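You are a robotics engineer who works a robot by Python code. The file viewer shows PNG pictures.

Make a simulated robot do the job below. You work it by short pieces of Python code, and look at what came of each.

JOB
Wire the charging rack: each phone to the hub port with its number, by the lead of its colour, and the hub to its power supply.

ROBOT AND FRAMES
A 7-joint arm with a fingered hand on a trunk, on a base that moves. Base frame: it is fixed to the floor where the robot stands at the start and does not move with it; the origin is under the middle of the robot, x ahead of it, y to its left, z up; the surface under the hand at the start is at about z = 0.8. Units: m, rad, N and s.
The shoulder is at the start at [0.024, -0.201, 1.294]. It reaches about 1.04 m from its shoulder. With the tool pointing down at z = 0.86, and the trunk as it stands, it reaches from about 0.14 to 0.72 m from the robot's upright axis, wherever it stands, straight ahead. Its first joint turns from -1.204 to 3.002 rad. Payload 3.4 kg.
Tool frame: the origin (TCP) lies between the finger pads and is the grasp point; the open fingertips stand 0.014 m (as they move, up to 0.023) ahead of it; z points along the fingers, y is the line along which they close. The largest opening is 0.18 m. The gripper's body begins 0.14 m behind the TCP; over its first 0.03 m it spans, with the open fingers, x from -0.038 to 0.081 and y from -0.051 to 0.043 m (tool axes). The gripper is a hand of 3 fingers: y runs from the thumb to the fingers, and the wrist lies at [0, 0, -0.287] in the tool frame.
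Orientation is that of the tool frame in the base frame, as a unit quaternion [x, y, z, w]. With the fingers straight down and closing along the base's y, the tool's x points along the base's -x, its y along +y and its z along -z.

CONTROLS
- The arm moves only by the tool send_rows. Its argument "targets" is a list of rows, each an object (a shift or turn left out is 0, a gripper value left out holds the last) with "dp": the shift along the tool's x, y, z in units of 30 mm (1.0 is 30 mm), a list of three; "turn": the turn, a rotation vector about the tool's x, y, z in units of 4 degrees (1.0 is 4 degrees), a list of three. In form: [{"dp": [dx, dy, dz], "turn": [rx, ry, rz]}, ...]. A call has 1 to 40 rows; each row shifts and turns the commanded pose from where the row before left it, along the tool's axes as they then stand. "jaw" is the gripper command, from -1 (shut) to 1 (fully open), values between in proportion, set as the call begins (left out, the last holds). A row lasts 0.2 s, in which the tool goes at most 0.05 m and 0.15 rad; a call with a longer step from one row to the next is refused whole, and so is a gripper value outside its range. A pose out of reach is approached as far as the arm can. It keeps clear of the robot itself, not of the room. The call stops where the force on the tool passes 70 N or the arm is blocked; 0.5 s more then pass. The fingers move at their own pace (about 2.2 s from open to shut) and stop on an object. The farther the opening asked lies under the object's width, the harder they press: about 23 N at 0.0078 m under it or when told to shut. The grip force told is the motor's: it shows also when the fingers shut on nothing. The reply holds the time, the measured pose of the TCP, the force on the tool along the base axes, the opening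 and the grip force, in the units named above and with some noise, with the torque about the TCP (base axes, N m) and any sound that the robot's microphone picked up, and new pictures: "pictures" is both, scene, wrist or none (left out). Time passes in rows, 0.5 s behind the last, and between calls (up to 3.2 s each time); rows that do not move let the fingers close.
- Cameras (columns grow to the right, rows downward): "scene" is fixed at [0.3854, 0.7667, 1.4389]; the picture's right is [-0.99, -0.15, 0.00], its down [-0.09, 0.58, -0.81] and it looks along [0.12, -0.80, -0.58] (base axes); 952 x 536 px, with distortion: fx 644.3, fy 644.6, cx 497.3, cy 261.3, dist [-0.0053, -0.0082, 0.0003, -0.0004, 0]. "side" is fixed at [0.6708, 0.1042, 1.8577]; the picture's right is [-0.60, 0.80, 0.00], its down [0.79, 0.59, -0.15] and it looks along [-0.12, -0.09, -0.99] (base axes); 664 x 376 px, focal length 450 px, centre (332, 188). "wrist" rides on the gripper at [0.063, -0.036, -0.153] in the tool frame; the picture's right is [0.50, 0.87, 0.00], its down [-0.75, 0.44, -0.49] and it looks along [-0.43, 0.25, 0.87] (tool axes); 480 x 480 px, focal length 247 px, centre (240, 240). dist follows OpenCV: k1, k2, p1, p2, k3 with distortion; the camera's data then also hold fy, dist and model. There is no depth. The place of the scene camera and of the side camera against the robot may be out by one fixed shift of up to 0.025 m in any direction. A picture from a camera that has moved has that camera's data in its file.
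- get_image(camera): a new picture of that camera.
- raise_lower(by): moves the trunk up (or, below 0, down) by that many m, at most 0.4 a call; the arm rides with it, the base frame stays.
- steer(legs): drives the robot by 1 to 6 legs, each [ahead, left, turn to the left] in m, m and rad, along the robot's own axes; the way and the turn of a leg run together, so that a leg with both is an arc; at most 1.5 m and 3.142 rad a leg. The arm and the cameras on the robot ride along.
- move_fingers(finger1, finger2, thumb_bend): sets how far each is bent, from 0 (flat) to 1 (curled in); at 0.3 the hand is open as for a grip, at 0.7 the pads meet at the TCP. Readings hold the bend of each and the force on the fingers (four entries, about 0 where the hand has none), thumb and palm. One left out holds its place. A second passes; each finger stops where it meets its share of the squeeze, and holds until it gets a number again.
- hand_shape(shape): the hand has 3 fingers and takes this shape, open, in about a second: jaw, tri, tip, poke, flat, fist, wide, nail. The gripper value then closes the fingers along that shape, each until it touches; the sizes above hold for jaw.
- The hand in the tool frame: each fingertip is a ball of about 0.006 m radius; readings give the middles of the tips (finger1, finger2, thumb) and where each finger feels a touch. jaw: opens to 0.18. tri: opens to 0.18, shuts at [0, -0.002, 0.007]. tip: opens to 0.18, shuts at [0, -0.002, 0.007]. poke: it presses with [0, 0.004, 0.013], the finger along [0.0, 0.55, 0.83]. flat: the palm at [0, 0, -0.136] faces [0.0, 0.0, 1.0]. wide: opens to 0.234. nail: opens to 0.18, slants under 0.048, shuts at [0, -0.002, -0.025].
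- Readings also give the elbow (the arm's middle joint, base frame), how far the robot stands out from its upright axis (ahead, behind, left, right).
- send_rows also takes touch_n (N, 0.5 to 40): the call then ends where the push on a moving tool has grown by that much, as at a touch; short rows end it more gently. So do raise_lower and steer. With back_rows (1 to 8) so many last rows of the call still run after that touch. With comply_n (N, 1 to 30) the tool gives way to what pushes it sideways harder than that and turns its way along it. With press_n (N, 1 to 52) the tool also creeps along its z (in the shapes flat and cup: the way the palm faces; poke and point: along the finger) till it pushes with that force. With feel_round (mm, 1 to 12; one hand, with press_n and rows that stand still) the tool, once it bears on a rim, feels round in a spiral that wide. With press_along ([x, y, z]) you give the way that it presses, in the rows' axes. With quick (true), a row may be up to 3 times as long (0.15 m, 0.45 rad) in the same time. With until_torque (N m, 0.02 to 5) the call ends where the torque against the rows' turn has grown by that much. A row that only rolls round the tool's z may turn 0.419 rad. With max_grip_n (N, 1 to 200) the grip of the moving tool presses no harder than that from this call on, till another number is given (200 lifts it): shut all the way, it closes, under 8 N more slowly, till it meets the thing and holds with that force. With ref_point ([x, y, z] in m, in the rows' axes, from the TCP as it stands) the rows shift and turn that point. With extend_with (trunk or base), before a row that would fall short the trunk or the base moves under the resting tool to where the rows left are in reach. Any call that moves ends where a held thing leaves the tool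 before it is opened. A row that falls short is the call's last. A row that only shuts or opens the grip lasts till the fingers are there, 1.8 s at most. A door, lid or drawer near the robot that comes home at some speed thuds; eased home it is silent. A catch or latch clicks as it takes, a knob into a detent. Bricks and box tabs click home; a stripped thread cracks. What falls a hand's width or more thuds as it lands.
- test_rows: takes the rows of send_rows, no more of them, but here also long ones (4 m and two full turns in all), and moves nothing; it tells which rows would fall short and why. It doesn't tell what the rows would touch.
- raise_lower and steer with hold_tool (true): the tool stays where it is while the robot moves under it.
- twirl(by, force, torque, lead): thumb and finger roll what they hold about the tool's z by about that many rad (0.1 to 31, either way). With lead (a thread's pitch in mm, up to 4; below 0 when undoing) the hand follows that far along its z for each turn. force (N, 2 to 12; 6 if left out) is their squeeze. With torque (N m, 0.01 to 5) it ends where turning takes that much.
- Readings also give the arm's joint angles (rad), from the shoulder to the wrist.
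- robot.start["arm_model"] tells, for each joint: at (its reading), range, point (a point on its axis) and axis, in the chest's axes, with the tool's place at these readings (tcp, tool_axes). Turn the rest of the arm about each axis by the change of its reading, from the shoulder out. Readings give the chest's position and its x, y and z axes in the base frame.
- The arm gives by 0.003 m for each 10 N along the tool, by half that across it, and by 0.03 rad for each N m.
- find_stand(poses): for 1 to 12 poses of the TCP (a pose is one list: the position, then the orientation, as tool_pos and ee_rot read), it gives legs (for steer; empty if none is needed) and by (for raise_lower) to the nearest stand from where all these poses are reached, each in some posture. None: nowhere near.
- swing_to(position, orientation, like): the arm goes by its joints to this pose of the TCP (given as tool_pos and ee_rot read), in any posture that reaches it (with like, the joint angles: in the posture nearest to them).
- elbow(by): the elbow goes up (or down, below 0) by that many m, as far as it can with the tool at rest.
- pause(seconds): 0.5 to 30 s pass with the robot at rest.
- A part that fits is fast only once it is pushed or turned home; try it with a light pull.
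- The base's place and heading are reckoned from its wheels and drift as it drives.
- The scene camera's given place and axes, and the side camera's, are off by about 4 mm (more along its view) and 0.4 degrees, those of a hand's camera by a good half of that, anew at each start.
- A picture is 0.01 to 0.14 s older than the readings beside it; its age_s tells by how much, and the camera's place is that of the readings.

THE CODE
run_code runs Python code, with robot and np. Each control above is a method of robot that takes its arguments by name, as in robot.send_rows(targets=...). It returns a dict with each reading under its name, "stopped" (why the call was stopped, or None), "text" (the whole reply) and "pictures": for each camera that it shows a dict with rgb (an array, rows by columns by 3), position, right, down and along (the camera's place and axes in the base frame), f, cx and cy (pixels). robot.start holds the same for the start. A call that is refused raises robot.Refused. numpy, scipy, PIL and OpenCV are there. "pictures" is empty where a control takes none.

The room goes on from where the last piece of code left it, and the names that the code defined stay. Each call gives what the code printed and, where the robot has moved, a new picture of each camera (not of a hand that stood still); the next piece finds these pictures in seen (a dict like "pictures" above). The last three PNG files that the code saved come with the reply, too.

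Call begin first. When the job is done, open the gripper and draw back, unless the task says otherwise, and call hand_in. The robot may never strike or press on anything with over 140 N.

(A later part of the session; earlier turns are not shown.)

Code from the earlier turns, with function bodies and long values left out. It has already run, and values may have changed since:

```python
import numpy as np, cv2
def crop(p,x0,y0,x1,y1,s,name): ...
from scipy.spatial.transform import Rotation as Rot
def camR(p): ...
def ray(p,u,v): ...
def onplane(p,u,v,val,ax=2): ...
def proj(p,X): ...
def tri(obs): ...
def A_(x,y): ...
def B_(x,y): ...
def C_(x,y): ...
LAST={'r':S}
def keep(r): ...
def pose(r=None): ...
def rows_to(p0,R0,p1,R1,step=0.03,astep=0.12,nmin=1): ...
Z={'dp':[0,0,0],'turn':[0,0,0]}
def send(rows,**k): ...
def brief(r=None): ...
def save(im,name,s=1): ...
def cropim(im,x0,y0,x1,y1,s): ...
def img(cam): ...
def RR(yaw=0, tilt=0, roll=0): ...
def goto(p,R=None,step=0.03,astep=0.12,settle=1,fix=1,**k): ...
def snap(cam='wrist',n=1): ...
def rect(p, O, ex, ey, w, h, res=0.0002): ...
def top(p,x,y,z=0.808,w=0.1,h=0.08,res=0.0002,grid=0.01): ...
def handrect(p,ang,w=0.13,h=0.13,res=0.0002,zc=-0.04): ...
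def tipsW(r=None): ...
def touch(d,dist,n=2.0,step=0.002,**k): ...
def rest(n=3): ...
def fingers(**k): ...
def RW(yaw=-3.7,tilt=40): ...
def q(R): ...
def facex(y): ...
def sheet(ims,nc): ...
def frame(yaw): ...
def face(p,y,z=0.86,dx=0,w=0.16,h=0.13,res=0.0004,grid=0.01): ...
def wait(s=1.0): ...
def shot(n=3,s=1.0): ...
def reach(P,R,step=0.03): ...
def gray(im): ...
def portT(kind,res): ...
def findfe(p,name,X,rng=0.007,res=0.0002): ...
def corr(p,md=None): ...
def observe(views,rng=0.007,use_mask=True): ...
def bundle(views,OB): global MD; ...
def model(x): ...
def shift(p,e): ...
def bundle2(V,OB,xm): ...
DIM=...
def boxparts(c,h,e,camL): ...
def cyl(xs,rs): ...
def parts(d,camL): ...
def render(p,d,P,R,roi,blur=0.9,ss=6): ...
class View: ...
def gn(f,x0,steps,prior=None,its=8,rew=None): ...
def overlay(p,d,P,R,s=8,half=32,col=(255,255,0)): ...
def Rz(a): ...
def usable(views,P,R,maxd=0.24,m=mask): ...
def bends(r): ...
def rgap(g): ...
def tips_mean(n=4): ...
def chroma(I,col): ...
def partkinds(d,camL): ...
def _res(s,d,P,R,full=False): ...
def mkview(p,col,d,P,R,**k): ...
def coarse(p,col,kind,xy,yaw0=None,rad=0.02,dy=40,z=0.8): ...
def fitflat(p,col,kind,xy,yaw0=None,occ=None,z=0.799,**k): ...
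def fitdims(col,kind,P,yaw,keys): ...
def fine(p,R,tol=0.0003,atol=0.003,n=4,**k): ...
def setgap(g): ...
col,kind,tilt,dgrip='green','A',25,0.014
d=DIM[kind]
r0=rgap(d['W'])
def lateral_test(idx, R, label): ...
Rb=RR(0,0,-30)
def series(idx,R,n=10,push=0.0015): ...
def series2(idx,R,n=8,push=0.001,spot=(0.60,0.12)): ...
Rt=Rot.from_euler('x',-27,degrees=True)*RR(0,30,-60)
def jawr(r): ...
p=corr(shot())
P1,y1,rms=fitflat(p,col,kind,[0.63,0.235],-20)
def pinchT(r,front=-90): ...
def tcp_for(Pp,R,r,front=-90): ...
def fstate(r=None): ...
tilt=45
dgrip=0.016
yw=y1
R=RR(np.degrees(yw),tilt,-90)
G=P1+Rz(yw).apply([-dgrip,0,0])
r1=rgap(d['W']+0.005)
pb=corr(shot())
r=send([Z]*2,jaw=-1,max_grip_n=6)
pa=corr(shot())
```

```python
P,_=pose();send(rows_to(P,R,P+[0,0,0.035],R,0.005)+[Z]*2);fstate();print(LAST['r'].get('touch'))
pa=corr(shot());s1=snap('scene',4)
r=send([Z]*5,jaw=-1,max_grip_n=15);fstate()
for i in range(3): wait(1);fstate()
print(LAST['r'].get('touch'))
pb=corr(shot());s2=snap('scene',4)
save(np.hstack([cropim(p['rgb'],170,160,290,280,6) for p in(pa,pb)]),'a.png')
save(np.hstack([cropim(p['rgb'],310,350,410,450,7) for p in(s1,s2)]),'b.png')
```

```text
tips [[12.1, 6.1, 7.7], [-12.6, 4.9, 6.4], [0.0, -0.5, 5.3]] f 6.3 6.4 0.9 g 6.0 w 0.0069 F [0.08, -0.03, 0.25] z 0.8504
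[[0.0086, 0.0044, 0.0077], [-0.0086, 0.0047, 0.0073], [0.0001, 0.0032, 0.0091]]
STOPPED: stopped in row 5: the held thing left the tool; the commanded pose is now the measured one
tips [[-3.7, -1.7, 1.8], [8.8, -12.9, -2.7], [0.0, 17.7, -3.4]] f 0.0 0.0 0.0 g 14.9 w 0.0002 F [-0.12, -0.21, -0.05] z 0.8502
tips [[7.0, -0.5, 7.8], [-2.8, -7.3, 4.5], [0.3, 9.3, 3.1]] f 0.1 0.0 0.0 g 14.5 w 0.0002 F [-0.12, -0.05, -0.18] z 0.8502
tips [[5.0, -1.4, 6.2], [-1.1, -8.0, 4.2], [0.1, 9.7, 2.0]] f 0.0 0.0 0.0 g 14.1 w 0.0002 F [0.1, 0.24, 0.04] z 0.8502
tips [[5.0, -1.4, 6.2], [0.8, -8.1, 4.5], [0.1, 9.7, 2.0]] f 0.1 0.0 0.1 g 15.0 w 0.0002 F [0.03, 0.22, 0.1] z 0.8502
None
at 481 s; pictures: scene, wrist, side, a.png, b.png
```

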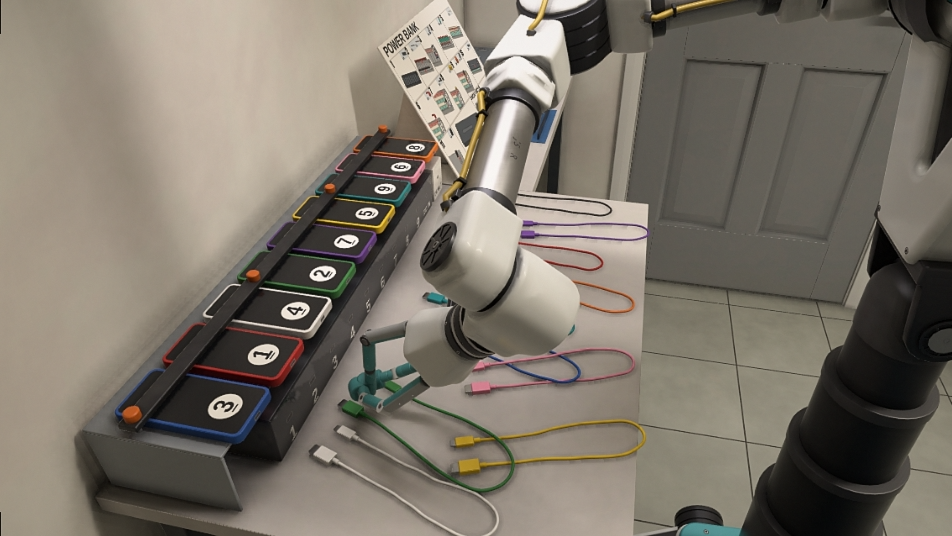

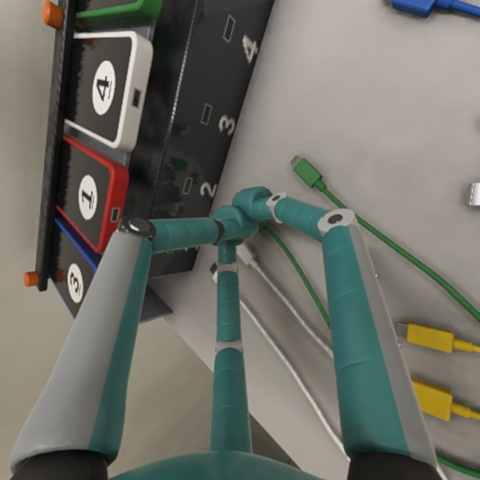

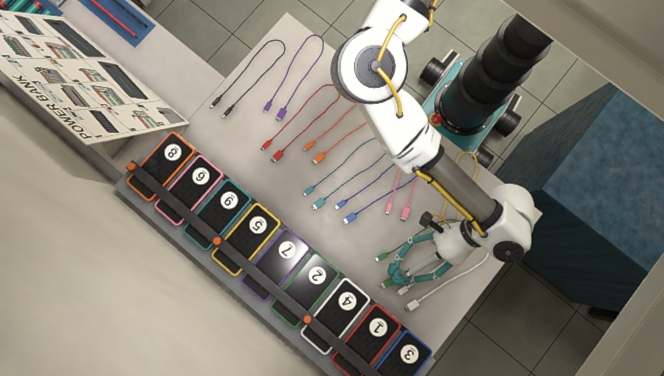

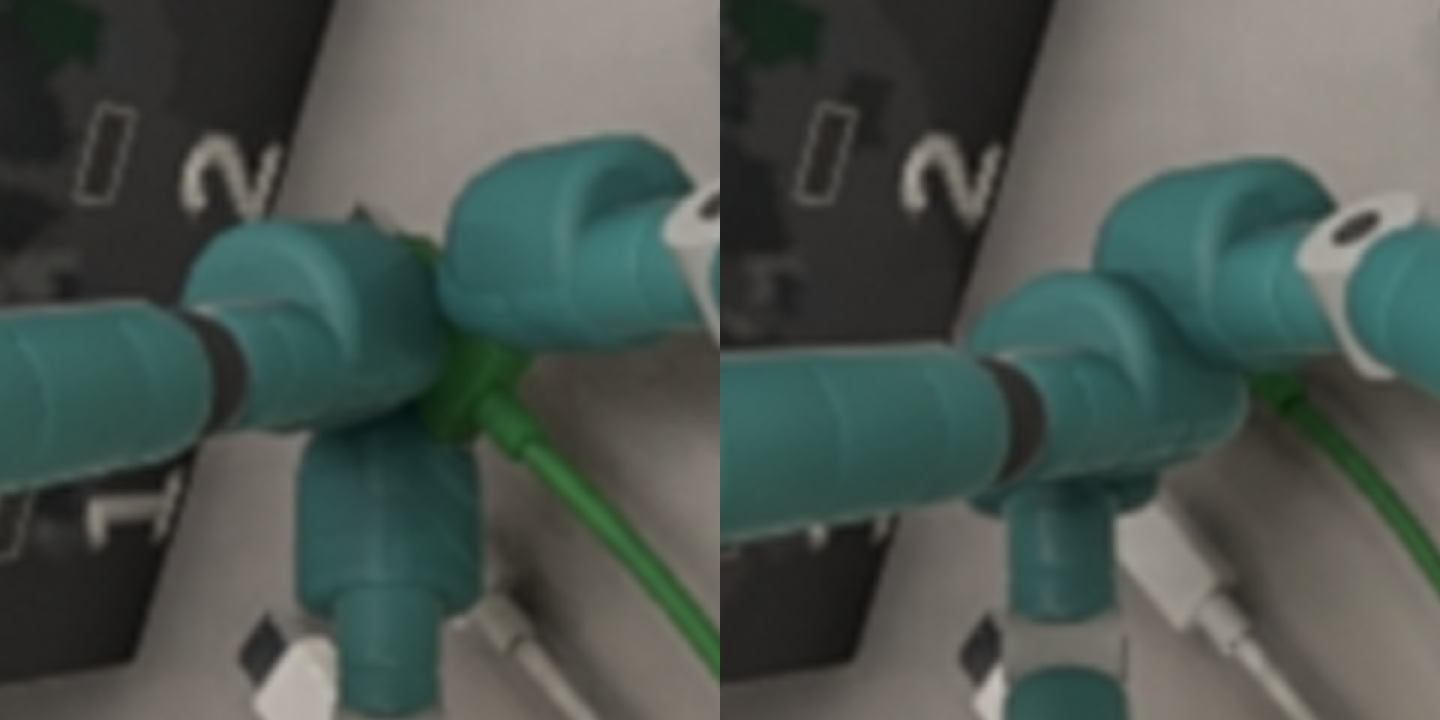

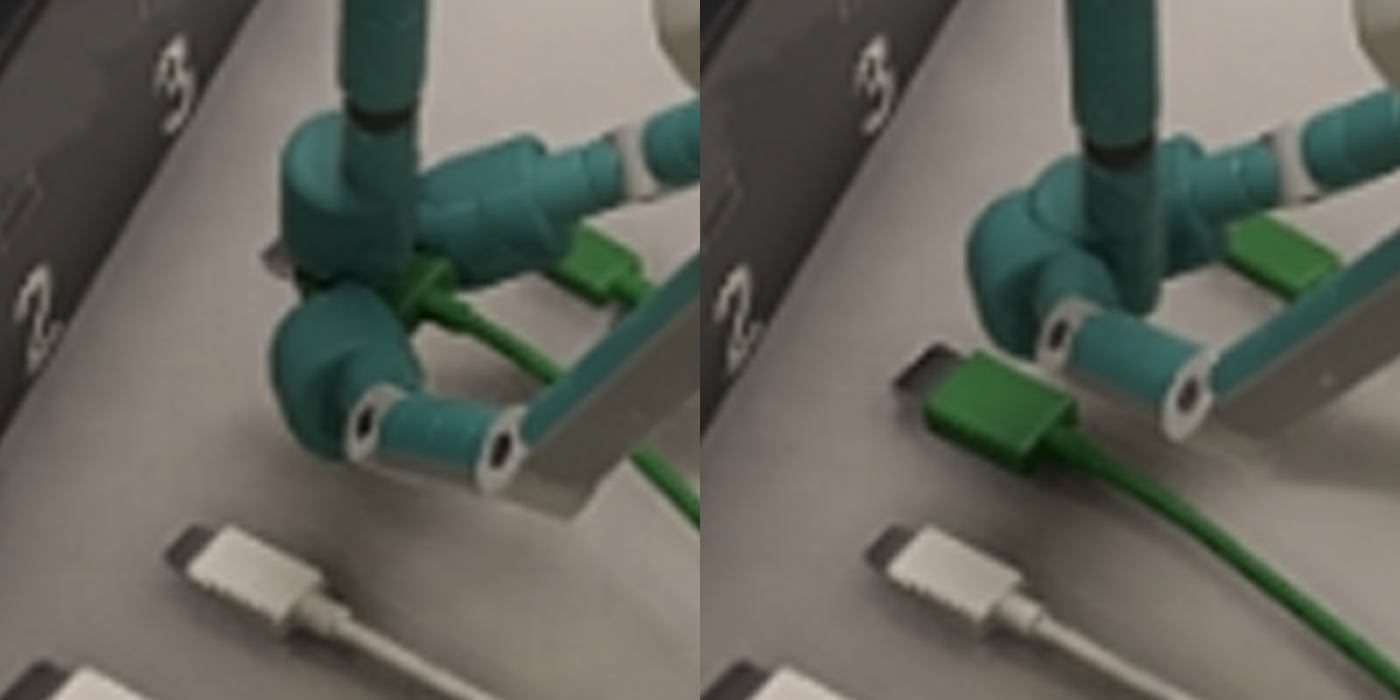

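```python
send([Z]*5,jaw=jawr(0.024),max_grip_n=6)
P,_=pose();goto(P+[0,0.03,0.02],R,fix=0)
p=corr(shot());P1,y1,rms=fitflat(p,col,kind,[0.645,0.235],-20);print(P1,np.degrees(y1),rms)
o1=overlay(p,d,P1,Rz(y1))
def rgap(g): return (g+0.0105)/1.732
r0=rgap(d['W'])
yw=y1;R=RR(np.degrees(yw),tilt,-90);G=P1+Rz(yw).apply([-dgrip,0,0]);G[2]=0.808
r1=rgap(d['W']+0.006)
goto(tcp_for(G+[0,0,0.03],R,r0),R,fix=0,step=0.015,jaw=jawr(r1))
fine(tcp_for(G+[0,0,0.006],R,r0),R,touch_n=3,step=0.006);fstate()
r=touch([0,0,-1],0.012,n=2.0,step=0.001);print(r['stopped'] is not None,tipsW());fstate()
P,_=pose();send(rows_to(P,R,P+[0,0,0.0008],R));fstate()
r=fingers(finger1=0.72,finger2=0.72,thumb_bend=0.64);fstate()
for i in range(3): wait(0.7);fstate()
print(LAST['r'].get('touch'))
P,_=pose();send(rows_to(P,R,P+[0,0,0.008],R,0.004)+[Z]*2);fstate()
for i in range(3): wait(0.7);fstate()
pa=corr(shot());save(np.hstack([cv2.resize(o1,(720,720)),cropim(pa['rgb'],170,160,290,280,6)]),'a.png')
```

```text
[0.6627 0.2388 0.8025] 35.52515548548783 9.049235783051111
tips [[16.1, 10.0, 6.4], [-17.4, 8.9, 6.2], [-0.2, -18.1, 6.8]] f 0.0 10.7 0.1 g 0.1 w 0.0259 F [0.1, 1.2, 9.9] z 0.8263
True [[0.6589 0.2142 0.8175]
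 [0.6394 0.2406 0.8155]
 [0.6658 0.239  0.8373]]
tips [[16.1, 10.0, 6.4], [-16.7, 12.0, 7.5], [-0.2, -18.1, 6.8]] f 0.0 8.5 0.0 g 0.1 w 0.0252 F [1.6, 0.8, 7.7] z 0.8292
tips [[16.1, 10.0, 6.4], [-16.7, 13.3, 7.8], [-0.2, -18.1, 6.8]] f 0.0 5.5 0.1 g 0.0 w 0.0263 F [1.3, 0.8, 5.1] z 0.8299
tips [[1.4, -1.1, 4.0], [-18.4, 10.1, 7.7], [-0.5, -19.0, 7.5]] f 0.1 0.1 0.1 g 0.1 w 0.0053 F [-0.09, -0.04, 1.6] z 0.8276
tips [[1.4, -1.1, 4.0], [-18.4, 10.1, 7.7], [-0.5, -19.0, 7.5]] f 0.0 0.1 0.0 g 0.0 w 0.0053 F [0.15, 0.24, 0.37] z 0.8276
tips [[1.4, -1.1, 4.0], [-19.2, 9.8, 6.9], [-0.5, -19.0, 7.5]] f 0.1 0.0 0.0 g 0.1 w 0.0053 F [0.05, 0.23, 0.3] z 0.8276
tips [[1.4, -1.1, 4.0], [-19.2, 9.8, 6.9], [-0.5, -19.0, 7.5]] f 0.0 0.2 0.0 g 0.1 w 0.0053 F [-0.06, 0.12, 0.31] z 0.8276
None
tips [[1.4, -1.1, 4.0], [-19.2, 9.8, 6.9], [-0.5, -19.0, 7.5]] f 0.1 0.0 0.0 g 0.1 w 0.0053 F [-0.3, -0.02, 0.0] z 0.8349
tips [[1.4, -1.1, 4.0], [-19.2, 9.8, 6.9], [-0.5, -19.0, 7.5]] f 0.0 0.1 0.0 g 0.2 w 0.0053 F [0.05, 0.15, -0.13] z 0.8349
tips [[1.4, -1.1, 4.0], [-19.2, 9.8, 6.9], [-0.5, -19.0, 7.5]] f 0.1 0.1 0.0 g 0.0 w 0.0053 F [0.18, -0.29, 0.23] z 0.8349
tips [[1.4, -1.1, 4.0], [-19.2, 9.8, 6.9], [-0.5, -19.0, 7.5]] f 0.0 0.1 0.0 g 0.0 w 0.0053 F [0.2, 0.19, -0.08] z 0.8349
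at 505 s; pictures: scene, wrist, side, a.png
```

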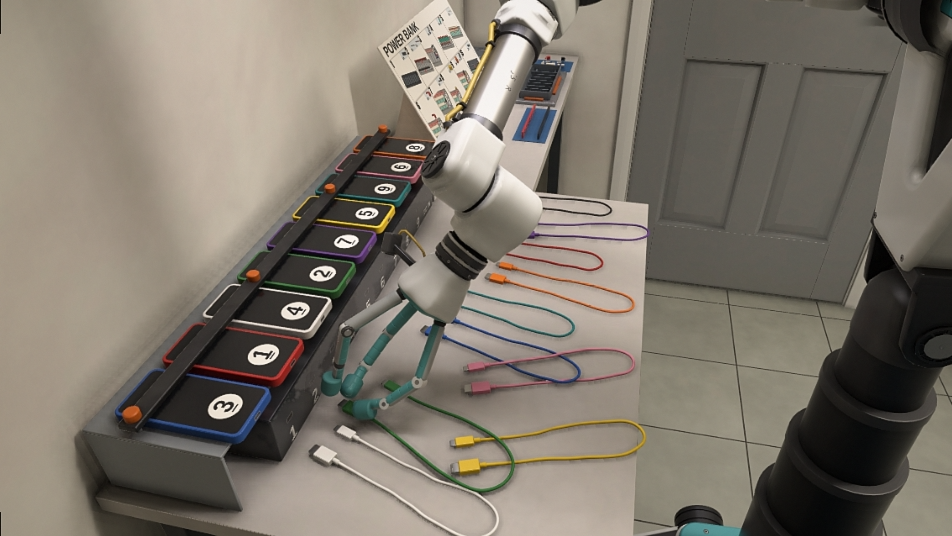

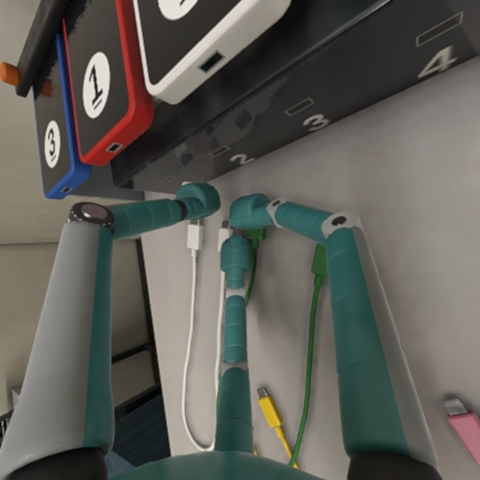

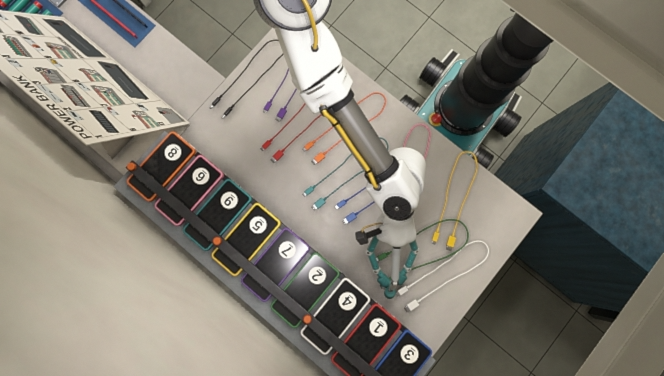

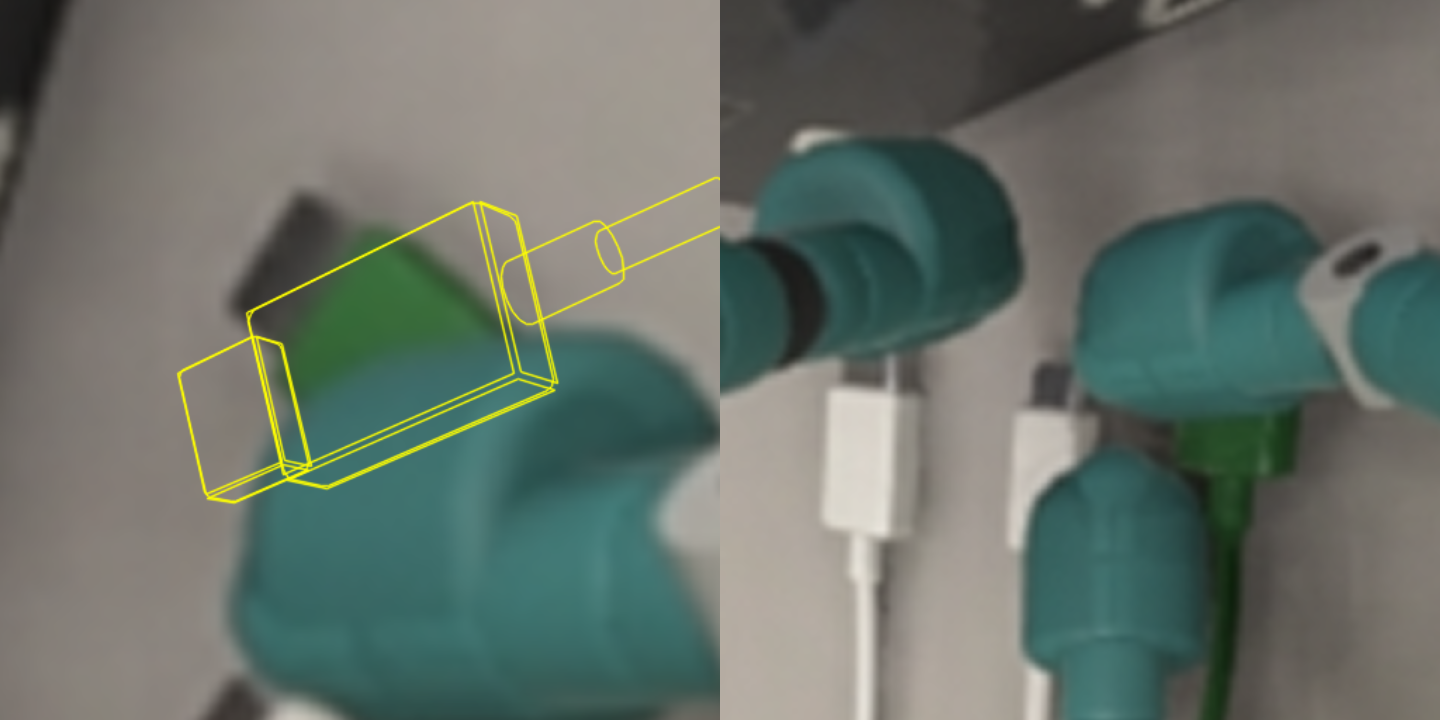

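```python
class Bad(Exception): pass
def must(r):
    if r['stopped']: raise Bad(r['stopped'])
    return r
def handmask(p):
    # rough mask of the fingers from the tip readings
    P,R=p['tool'];T=np.array(p['r']['fingertips']);m=np.zeros((480,480),np.uint8)
    for t,a in zip(T,(30,150,-90)):
        e=np.array([np.cos(np.radians(a)),np.sin(np.radians(a)),0]);ez=np.array([0,0,1.]);r=t@e
        j1=t+0.031*e-0.032*ez;j2=np.array(e)*(0.052+0.75*r)-0.079*ez;j3=0.03*e-0.14*ez
        for A,B,ra in[(t+0.005*e+0.004*ez,t+0.017*e-0.008*ez,0.0135),(t,j1,0.008),(j1,j2,0.009),(j2,j3,0.010)]:
            for s in np.linspace(0,1,12):
                X=P+R.apply(A+(B-A)*s);z=(X-p['position'])@p['along']
                if z>0.02: cv2.circle(m,tuple(np.round(proj(p,X)).astype(int).tolist()),int(ra*p['f']/z*1.05+1),1,-1)
    return m
def locate(col,kind,xy,yaw0,tilt=45,off=(-0.035,0.05,0.07),**k):
    R=RR(yaw0,tilt,-90);P=np.r_[xy,0.8]+Rz(np.radians(yaw0)).apply(off)
    ok,tx=reach(P,R)
    if not ok: raise Bad(tx)
    must(goto(P,R,fix=0,step=0.02,astep=0.1))
    p=corr(shot());occ=handmask(p);P1,y1,rms=fitflat(p,col,kind,xy,yaw0,occ=occ,**k);d=DIM[kind]
    uv=proj(p,P1+Rz(y1).apply([[a,b,0] for a in(0,-d['L']) for b in(-d['W']/2,d['W']/2)])).astype(int);hid=int(occ[uv[:,1],uv[:,0]].sum())
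    print('located',col,kind,P1,round(np.degrees(y1),1),'rms',round(rms,1),'hidden corners',hid)
    return P1,y1,rms,hid,p
P,R=pose();goto(P+[-0.02,0,0.04],R,fix=0,jaw=jawr(0.021))
P1,y1,rms,hid,p=locate(col,kind,[0.648,0.238],-20)
im=p['rgb'].copy();im[handmask(p)>0]//=2
save(np.hstack([cv2.resize(im,(512,512)),overlay(p,d,P1,Rz(y1))]),'a.png')
```

```text
located green A [0.6594 0.2307 0.8025] -20.9 rms 2.5 hidden corners 0
at 509 s; pictures: scene, wrist, side, a.png
```

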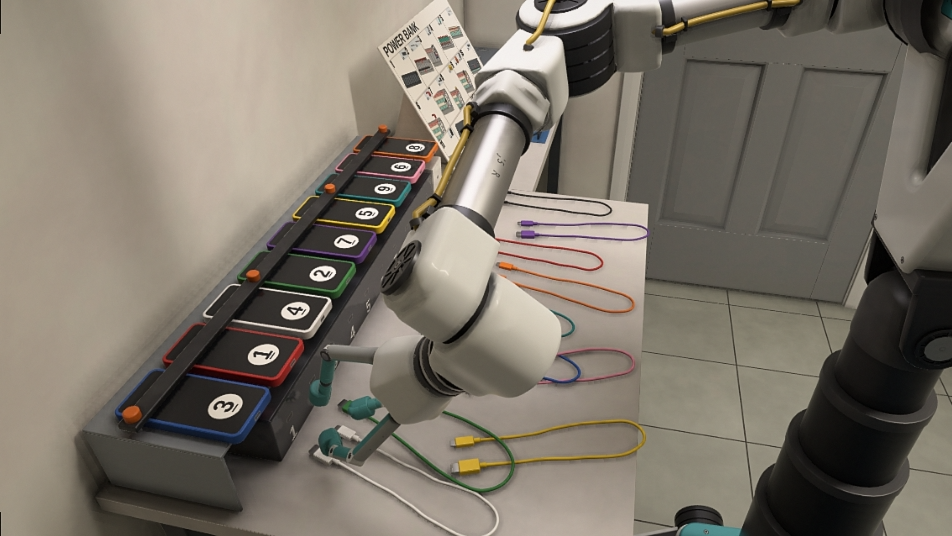

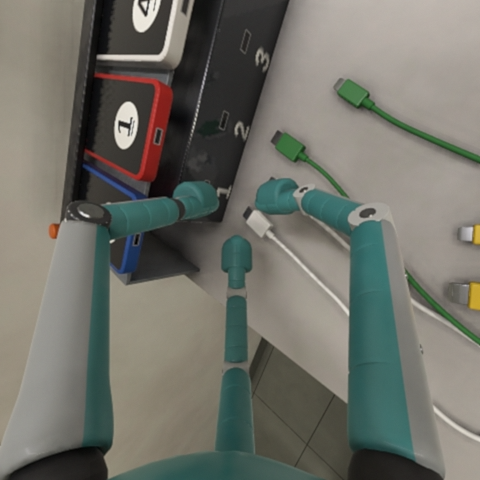

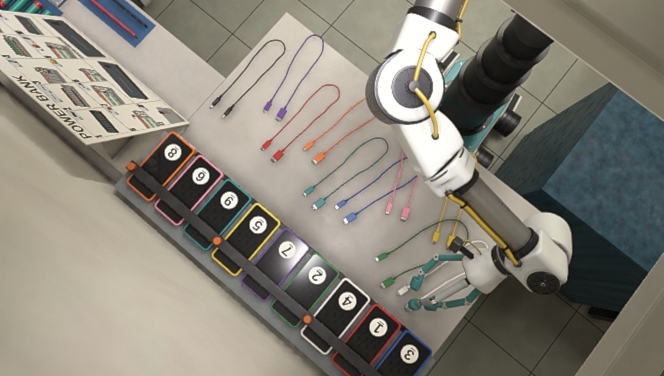

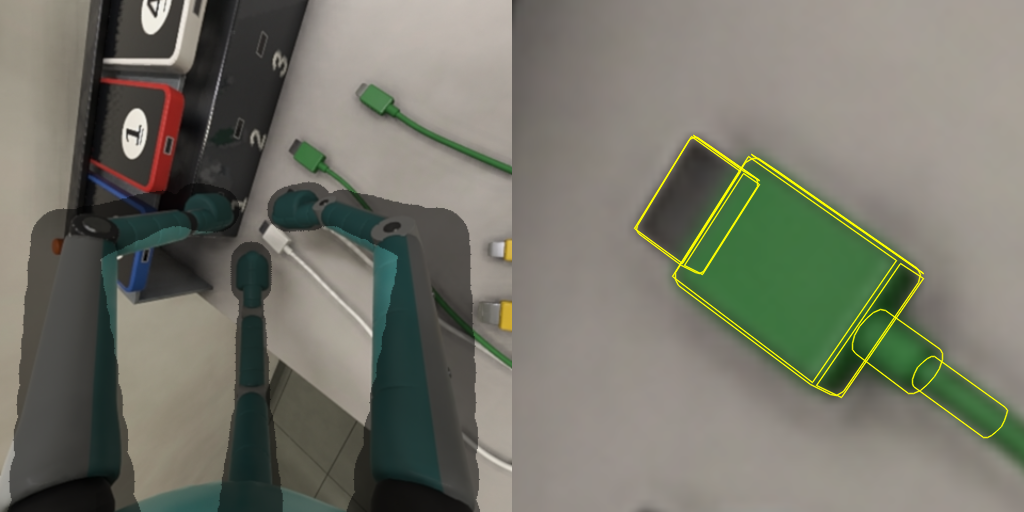

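```python
def handmask(p):
    P,R=p['tool'];T=np.array(p['r']['fingertips']);m=np.zeros((480,480),np.uint8)
    for t,a in zip(T,(30,150,-90)):
        e=np.array([np.cos(np.radians(a)),np.sin(np.radians(a)),0]);ez=np.array([0,0,1.]);r=t@e
        j1=t+0.030*e-0.032*ez;j2=np.array(e)*(0.047+0.55*r)-0.079*ez;j3=0.028*e-0.14*ez
        for A,B,ra in[(t+0.007*e+0.002*ez,t+0.017*e-0.008*ez,0.0115),(t,j1,0.007),(j1,j2,0.008),(j2,j3,0.010)]:
            for s in np.linspace(0,1,12):
                X=P+R.apply(A+(B-A)*s);z=(X-p['position'])@p['along']
                if z>0.02: cv2.circle(m,tuple(np.round(proj(p,X)).astype(int).tolist()),int(ra*p['f']/z*1.05+1),1,-1)
    return m
def straddle(P1,yw,kind,tilt,dgrip,roll=-90,front=-90,gap=0.006):
    d=DIM[kind];r0=rgap(d['W']);R=RR(np.degrees(yw),tilt,roll);G=P1+Rz(yw).apply([-dgrip,0,0]);G[2]=0.808
    ok,tx=reach(tcp_for(G,R,r0,front),R)
    if not ok: raise Bad(tx)
    must(goto(tcp_for(G+[0,0,0.03],R,r0,front),R,fix=0,step=0.015,jaw=jawr(rgap(d['W']+gap))))
    must(fine(tcp_for(G+[0,0,0.012],R,r0,front),R,touch_n=3,step=0.006,tol=0.0005))
    r=touch([0,0,-1],0.018,n=2.0,step=0.0015);T=tipsW();print('down',r['stopped'] is not None,T[:,2],'lateral',[round(float(Rz(-yw).apply(t-G)[1])*1000,1) for t in T])
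    if T[:,2].min()>0.8095: raise Bad('touched high')
    return R
R=straddle(P1,y1,kind,45,0.016);fstate()
P,_=pose();send(rows_to(P,R,P+[0,0,0.001],R)+[Z]);fstate()
r=fingers(finger1=0.72,finger2=0.72,thumb_bend=0.64);fstate()
for i in range(3): wait(0.7);fstate()
print(LAST['r'].get('touch'))
P,_=pose();send(rows_to(P,R,P+[0,0,0.008],R,0.004)+[Z]*2);fstate()
for i in range(3): wait(0.7);fstate()
pa=corr(shot());save(cropim(pa['rgb'],170,160,290,280,6),'a.png')
```

```text
down True [0.8071 0.807  0.8253] lateral [-14.5, 16.6, 1.8]
tips [[16.1, 9.4, 6.4], [-15.0, 8.8, 7.3], [-0.3, -18.4, 8.4]] f 0.6 1.1 0.0 g 0.1 w 0.0227 F [0.2, 0.3, 0.8] z 0.8183
tips [[16.1, 9.2, 6.7], [-16.5, 10.9, 7.0], [-0.3, -18.4, 8.4]] f 0.0 0.7 0.1 g 0.0 w 0.0242 F [-0.7, -0.8, 1.1] z 0.8198
tips [[10.1, 4.7, 5.2], [-15.7, 7.3, 6.9], [-0.4, -19.9, 8.5]] f 1.4 1.3 0.1 g 1.7 w 0.0112 F [-0.23, 0.12, 0.27] z 0.8198
tips [[10.1, 4.7, 5.2], [-15.7, 7.3, 6.9], [-0.4, -19.9, 8.5]] f 1.4 1.3 0.1 g 1.7 w 0.0119 F [0.12, 0.3, 0.28] z 0.8199
tips [[10.1, 4.7, 5.2], [-15.7, 7.3, 6.9], [-0.4, -19.9, 8.5]] f 1.3 1.2 0.0 g 1.6 w 0.012 F [0.06, -0.03, 0.16] z 0.8198
tips [[10.1, 4.7, 5.2], [-15.7, 7.3, 6.9], [-0.4, -19.9, 8.5]] f 1.3 1.3 0.0 g 1.4 w 0.012 F [-0.03, 0.0, 0.26] z 0.8198
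[[0.0063, 0.0084, 0.007], [-0.01, 0.0092, 0.0084], None]
tips [[9.2, 5.6, 4.8], [-13.1, 6.9, 5.4], [-0.4, -19.9, 8.5]] f 0.7 0.6 0.0 g 0.5 w 0.0119 F [-0.24, 0.3, -0.33] z 0.8289
tips [[9.2, 5.6, 4.8], [-13.1, 6.9, 5.4], [-0.4, -19.9, 8.5]] f 0.8 0.7 0.1 g 0.9 w 0.0119 F [0.03, 0.01, -0.47] z 0.8289
tips [[9.2, 5.6, 4.8], [-13.1, 6.9, 5.4], [-0.4, -19.9, 8.5]] f 0.6 0.7 0.0 g 0.4 w 0.0119 F [0.07, -0.16, -0.16] z 0.8288
tips [[9.2, 5.6, 4.8], [-13.1, 6.9, 5.4], [-0.4, -19.9, 8.5]] f 0.7 0.6 0.0 g 1.2 w 0.0119 F [0.43, 0.16, -0.29] z 0.8289
at 527 s; pictures: scene, wrist, side, a.png
```

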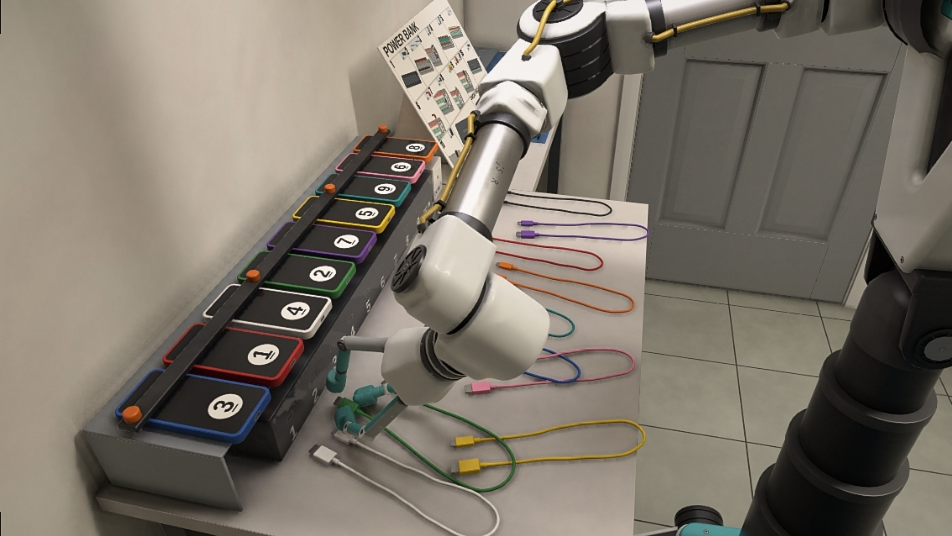

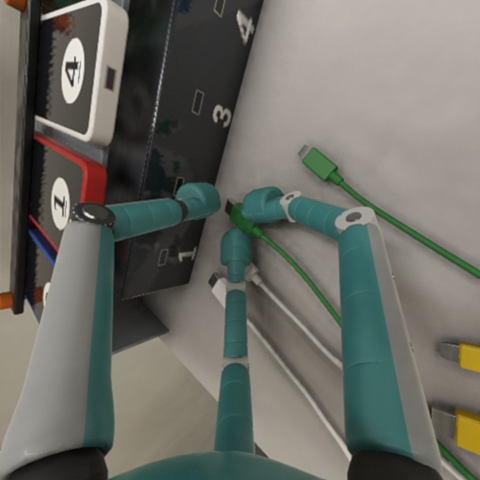

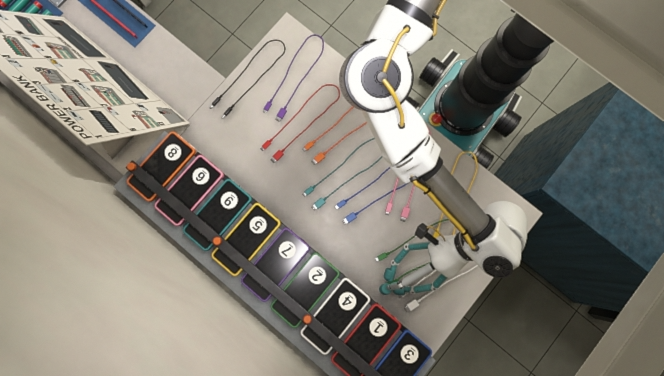

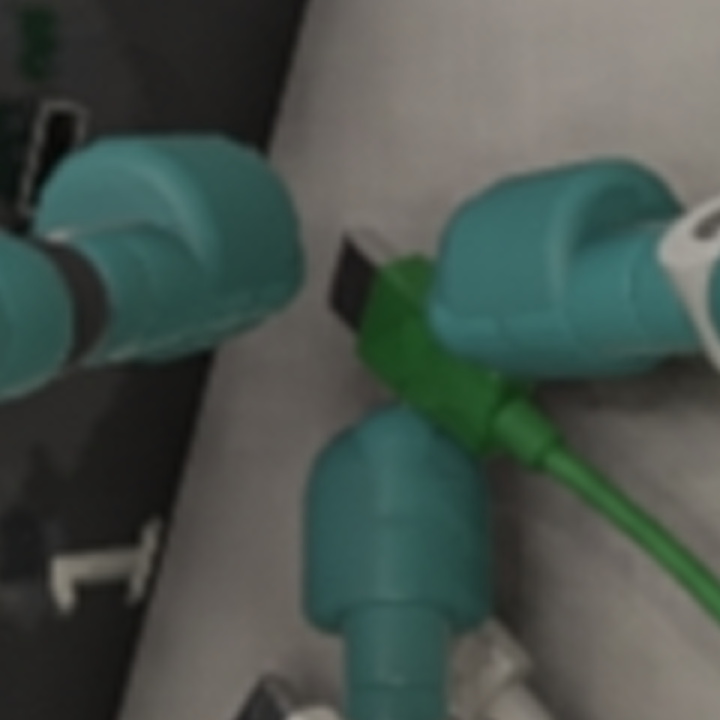

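```python
P,_=pose();send(rows_to(P,R,P-[0,0,0.008],R,0.003)+[Z]);fstate()
send([Z]*4,jaw=jawr(0.021),max_grip_n=200);P,_=pose();goto(P+[0,0,0.04],R,fix=0,step=0.01)
P1,y1,rms,hid,p=locate(col,kind,[0.648,0.238],-20)
if rms>5 or hid: raise Bad('fit')
R=straddle(P1,y1,kind,45,0.016);fstate()
for rr_ in(0.0135,0.0115):
    send([Z]*3,jaw=jawr(rr_));fstate();wait(1);fstate()
print(LAST['r'].get('touch'))
P,_=pose();send(rows_to(P,R,P+[0,0,0.008],R,0.004)+[Z]*2);fstate()
for i in range(2): wait(0.7);fstate()
pa=corr(shot());save(cropim(pa['rgb'],170,160,290,280,6),'a.png')
```

```text
tips [[10.3, 4.8, 4.8], [-13.0, 5.6, 5.2], [-0.4, -19.9, 8.5]] f 1.5 2.7 0.0 g 1.6 w 0.0117 F [-0.9, -0.2, 2.6] z 0.8208
located green A [0.6615 0.2334 0.8025] -19.5 rms 2.6 hidden corners 0
down True [0.8067 0.806  0.8261] lateral [-16.7, 16.0, -0.4]
tips [[16.5, 9.2, 6.6], [-16.2, 9.4, 7.4], [0.2, -18.8, 7.2]] f 0.3 0.8 0.0 g 0.1 w 0.0251 F [-0.4, -0.1, 0.8] z 0.8179
tips [[12.7, 7.7, 7.9], [-12.8, 7.5, 7.9], [-0.1, -15.1, 7.1]] f 1.6 1.7 0.1 g 0.1 w 0.0153 F [0.11, -0.23, 0.7] z 0.8181
tips [[12.7, 7.7, 7.9], [-12.8, 7.5, 7.9], [0.5, -13.8, 6.5]] f 1.8 1.9 0.0 g 0.2 w 0.0155 F [0.17, -0.05, 0.58] z 0.8175
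tips [[9.8, 6.0, 8.6], [-8.9, 1.2, 5.8], [0.2, -12.0, 7.0]] f 0.1 5.2 0.0 g 0.1 w 0.0102 F [0.27, -0.11, 2.26] z 0.8206
tips [[9.8, 6.0, 8.6], [-9.0, 3.7, 6.7], [0.2, -12.0, 7.0]] f 0.0 7.5 0.0 g 0.1 w 0.0102 F [1.51, -0.86, 6.46] z 0.8221
[None, [-0.0064, 0.0073, 0.0143], None]
tips [[9.8, 6.0, 8.6], [-12.0, 10.3, 8.4], [0.2, -12.0, 7.0]] f 0.0 3.2 0.1 g 0.1 w 0.011 F [0.59, -0.69, 5.07] z 0.8281
tips [[9.8, 6.0, 8.6], [-12.0, 9.0, 8.0], [0.2, -12.0, 7.0]] f 0.1 1.0 0.1 g 0.1 w 0.011 F [-0.2, -0.23, 2.17] z 0.8267
tips [[9.8, 6.0, 8.6], [-10.1, 6.9, 7.8], [0.2, -12.0, 7.0]] f 0.0 0.1 0.1 g 0.1 w 0.0101 F [-0.05, -0.2, 0.57] z 0.8262
at 551 s; pictures: scene, wrist, side, a.png
```

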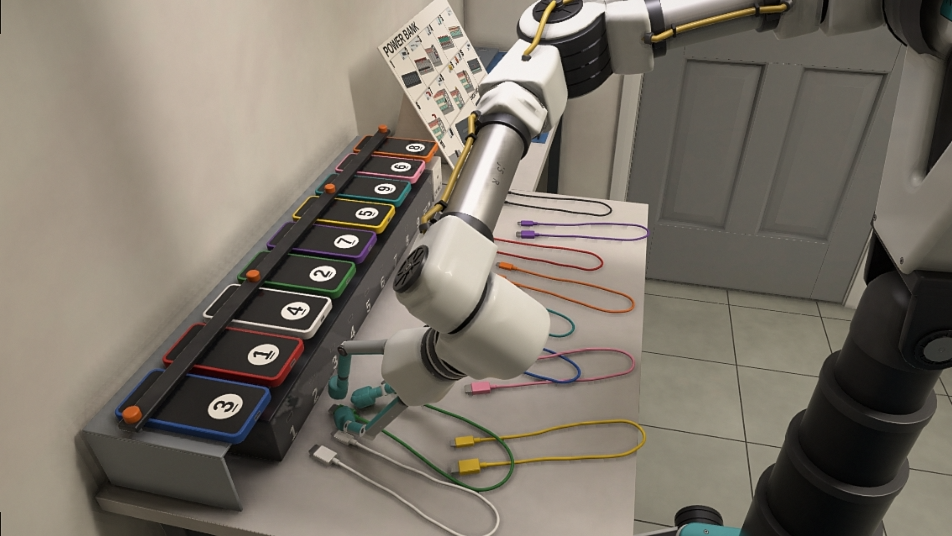

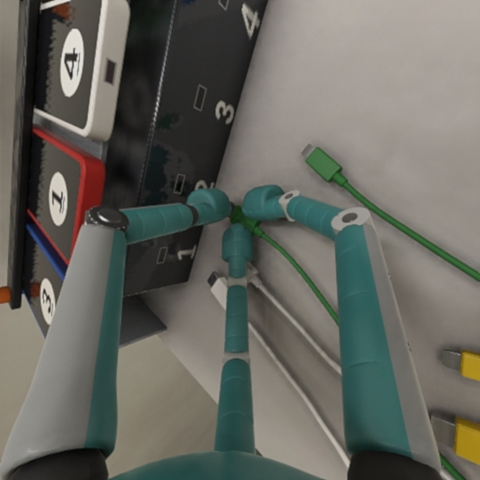

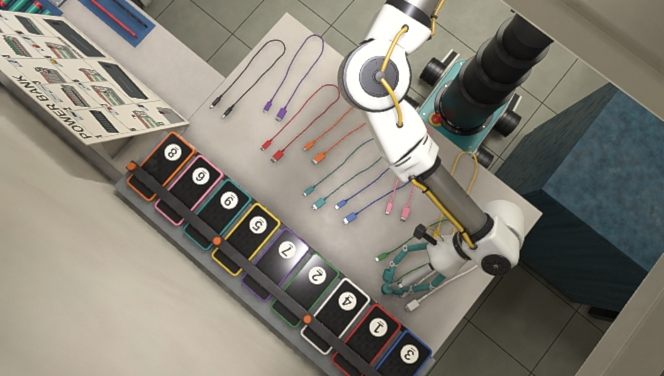

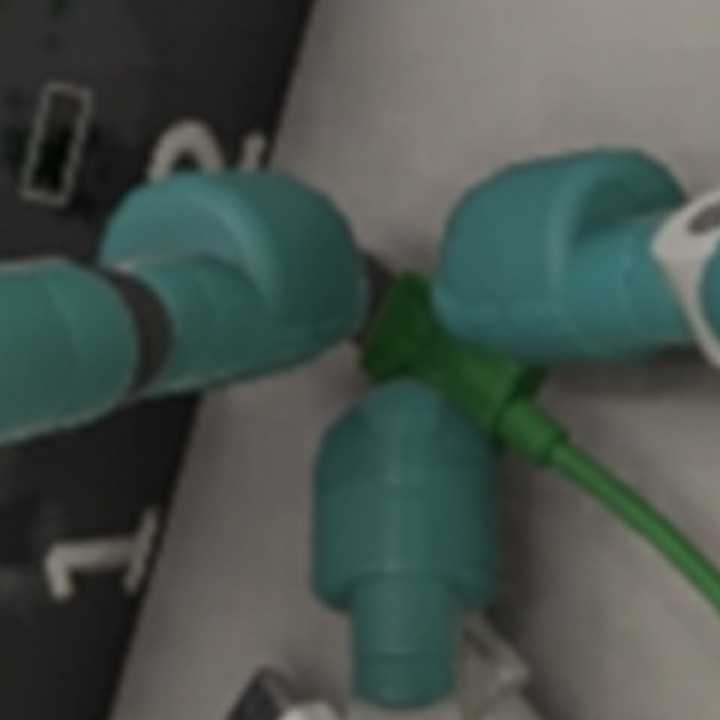

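```python
send([Z]*4,jaw=jawr(0.021),max_grip_n=6);P,_=pose();goto(P+[0,0,0.04],R,fix=0,step=0.01)
P1,y1,rms,hid,p=locate(col,kind,[0.648,0.238],-20)
if rms>5 or hid: raise Bad('fit')
R=straddle(P1,y1,kind,45,0.016);fstate()
send([Z]*2,jaw=-1,max_grip_n=6);fstate();wait(1);fstate();print(LAST['r'].get('touch'))
P,_=pose();send(rows_to(P,R,P+[0,0,0.008],R,0.004)+[Z]*2);fstate()
pa=corr(shot())
fingers(thumb_bend=0.62);fstate()
for i in range(4): wait(1.0);fstate()
print(LAST['r'].get('touch'))
pb=corr(shot());save(np.hstack([cropim(p['rgb'],170,160,290,280,6) for p in(pa,pb)]),'a.png')
```

```text
located green A [0.6694 0.2396 0.8025] -14.7 rms 2.5 hidden corners 0
down True [0.8123 0.8125 0.8317] lateral [-15.7, 14.7, -0.1]
Traceback (most recent call last):
  File "code40", line 5, in <module>
    R=straddle(P1,y1,kind,45,0.016);fstate()
  File "code38", line 19, in straddle
    if T[:,2].min()>0.8095: raise Bad('touched high')
                            ^^^^^^^^^^^^^^^^^^^^^^^^^
Bad: touched high
at 565 s; pictures: scene, wrist, side
```

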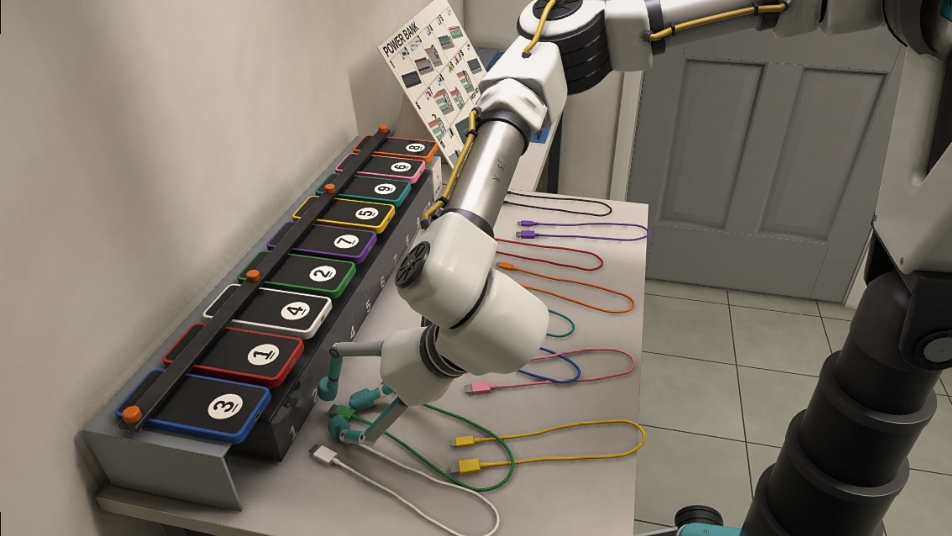

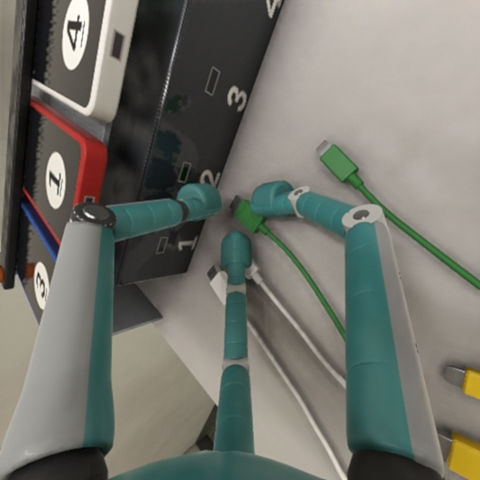

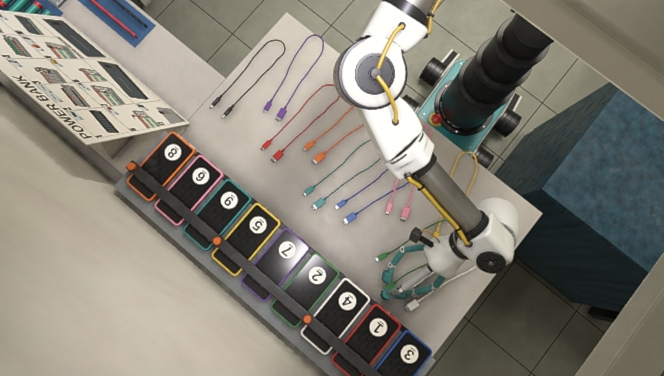

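```python
r=wait(0.5);fstate();print(r.get('touch'),tipsW())
P,R=pose()
send(rows_to(P,R,P+[0,0,0.0008],R)+rows_to(P,R,P+[-0.002,-0.006,0],R,0.002));fstate()
r=touch([0,0,-1],0.006,n=2.0,step=0.001);print(tipsW()[:,2]);fstate()
P,R=pose()
send(rows_to(P,R,P+[0,0,0.001],R)+rows_to(P,R,P+[-0.004,-0.011,0],R,0.002));fstate()
P,_=pose();goto(P+[0,0,0.04],R,fix=0,step=0.01)
P1,y1,rms,hid,p=locate(col,kind,[0.655,0.23],-20)
```

```text
tips [[15.8, 8.9, 7.0], [-16.4, 8.8, 7.0], [0.3, -19.4, 7.6]] f 0.0 2.0 0.0 g 0.1 w 0.0242 F [0.38, -0.11, 2.22] z 0.8239
[None, [-0.0227, 0.0172, 0.0066], None] [[0.6471 0.2273 0.8128]
 [0.6554 0.2584 0.8126]
 [0.6709 0.2372 0.8322]]
tips [[15.8, 8.9, 7.0], [-16.0, 10.0, 6.8], [0.3, -19.4, 7.6]] f 0.1 0.2 0.1 g 0.1 w 0.0245 F [0.7, 0.8, -0.4] z 0.8235
[0.8073 0.8071 0.8267]
tips [[15.8, 8.9, 7.0], [-15.6, 8.7, 7.2], [0.3, -19.4, 7.6]] f 0.9 0.9 0.0 g 0.0 w 0.0246 F [-0.4, 1.0, 3.0] z 0.8184
tips [[15.4, 10.9, 6.9], [-16.5, 8.8, 8.7], [0.3, -19.4, 7.6]] f 1.0 1.8 0.0 g 0.1 w 0.0241 F [-0.6, 0.4, 2.7] z 0.8186
located green A [0.6608 0.2245 0.8025] -21.7 rms 2.5 hidden corners 0
at 573 s; pictures: scene, wrist, side
```

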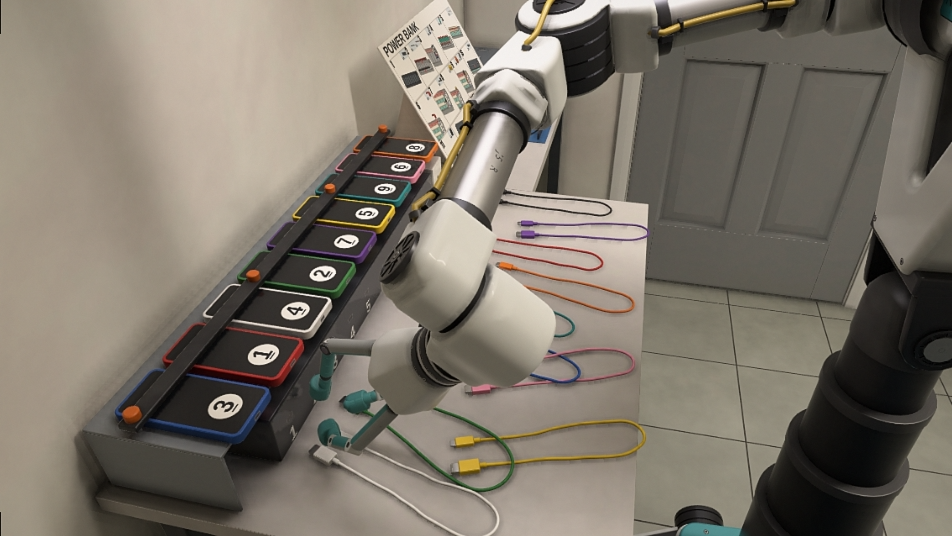

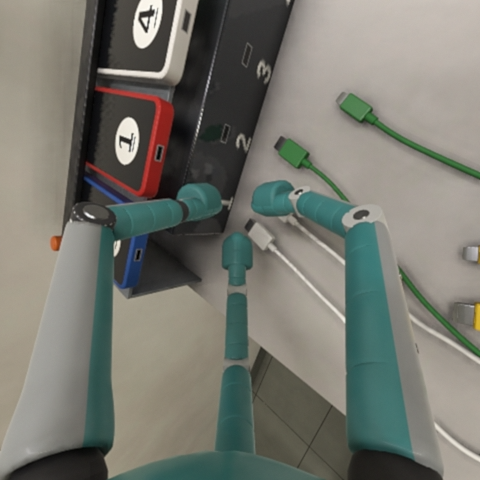

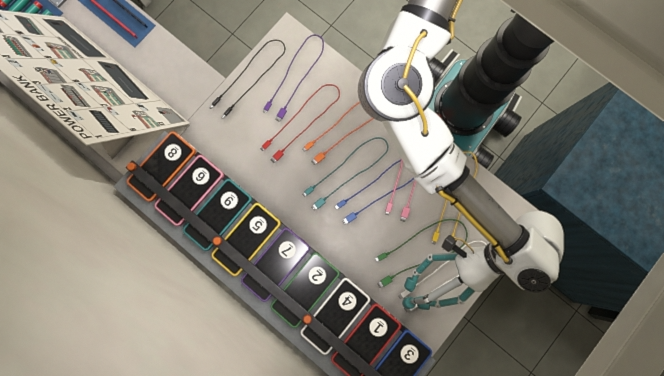

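```python
R=straddle(P1,y1,kind,45,0.016);fstate()
send([Z]*2,jaw=-1,max_grip_n=6);fstate();wait(1);fstate();print(LAST['r'].get('touch'))
P,_=pose();send(rows_to(P,R,P+[0,0,0.008],R,0.004)+[Z]*2);fstate()
pa=corr(shot())
fingers(thumb_bend=0.62);fstate()
for i in range(4): wait(1.0);fstate()
print(LAST['r'].get('touch'))
pb=corr(shot());save(np.hstack([cropim(p['rgb'],170,160,290,280,6) for p in(pa,pb)]),'a.png')
```

```text
down True [0.8087 0.8085 0.8279] lateral [-15.5, 17.0, 0.3]
tips [[16.1, 9.1, 6.6], [-16.4, 8.8, 7.0], [0.3, -19.4, 7.6]] f 0.4 0.2 0.1 g 0.1 w 0.0246 F [0.1, 0.5, 0.6] z 0.8197
tips [[12.9, 5.8, 6.7], [-11.0, 3.0, 5.6], [-0.3, -1.2, 4.4]] f 5.0 5.3 1.2 g 6.2 w 0.0089 F [0.1, -0.05, 0.14] z 0.8184
tips [[12.9, 5.0, 7.1], [-11.5, 4.5, 6.9], [-0.3, -1.2, 4.4]] f 5.1 5.2 1.0 g 6.4 w 0.0079 F [0.0, 0.19, -0.12] z 0.8184
[[0.0093, 0.0054, 0.0071], [-0.0074, 0.0045, 0.0072], [-0.0012, 0.0031, 0.0081]]
tips [[12.1, 5.6, 7.1], [-10.6, 3.7, 5.8], [-0.3, -1.2, 4.4]] f 5.7 6.0 1.0 g 6.1 w 0.0085 F [-0.31, 0.01, 0.28] z 0.8261
tips [[12.8, 6.5, 6.2], [-11.7, 5.5, 5.8], [-0.5, -10.5, 5.3]] f 3.0 3.1 0.0 g 3.4 w 0.0062 F [0.16, 0.08, -0.02] z 0.826
tips [[12.8, 6.5, 6.2], [-11.7, 5.5, 5.8], [-0.5, -10.5, 5.3]] f 2.9 3.0 0.0 g 2.4 w 0.0063 F [0.16, 0.14, 0.04] z 0.8259
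tips [[12.8, 6.5, 6.2], [-11.7, 5.5, 5.8], [-0.5, -10.5, 5.3]] f 3.0 2.9 0.0 g 2.6 w 0.0063 F [-0.16, 0.22, -0.2] z 0.8259
tips [[12.8, 6.5, 6.2], [-11.7, 5.5, 5.8], [-0.5, -10.5, 5.3]] f 3.0 3.1 0.1 g 3.1 w 0.0063 F [-0.13, 0.16, -0.06] z 0.8259
tips [[12.8, 6.5, 6.2], [-11.7, 5.5, 5.8], [-0.5, -10.5, 5.3]] f 3.0 3.0 0.1 g 2.9 w 0.0063 F [-0.26, -0.07, -0.04] z 0.8259
[[0.0093, 0.005, 0.0058], [-0.0064, 0.0055, 0.007], None]
at 594 s; pictures: scene, wrist, side, a.png
```

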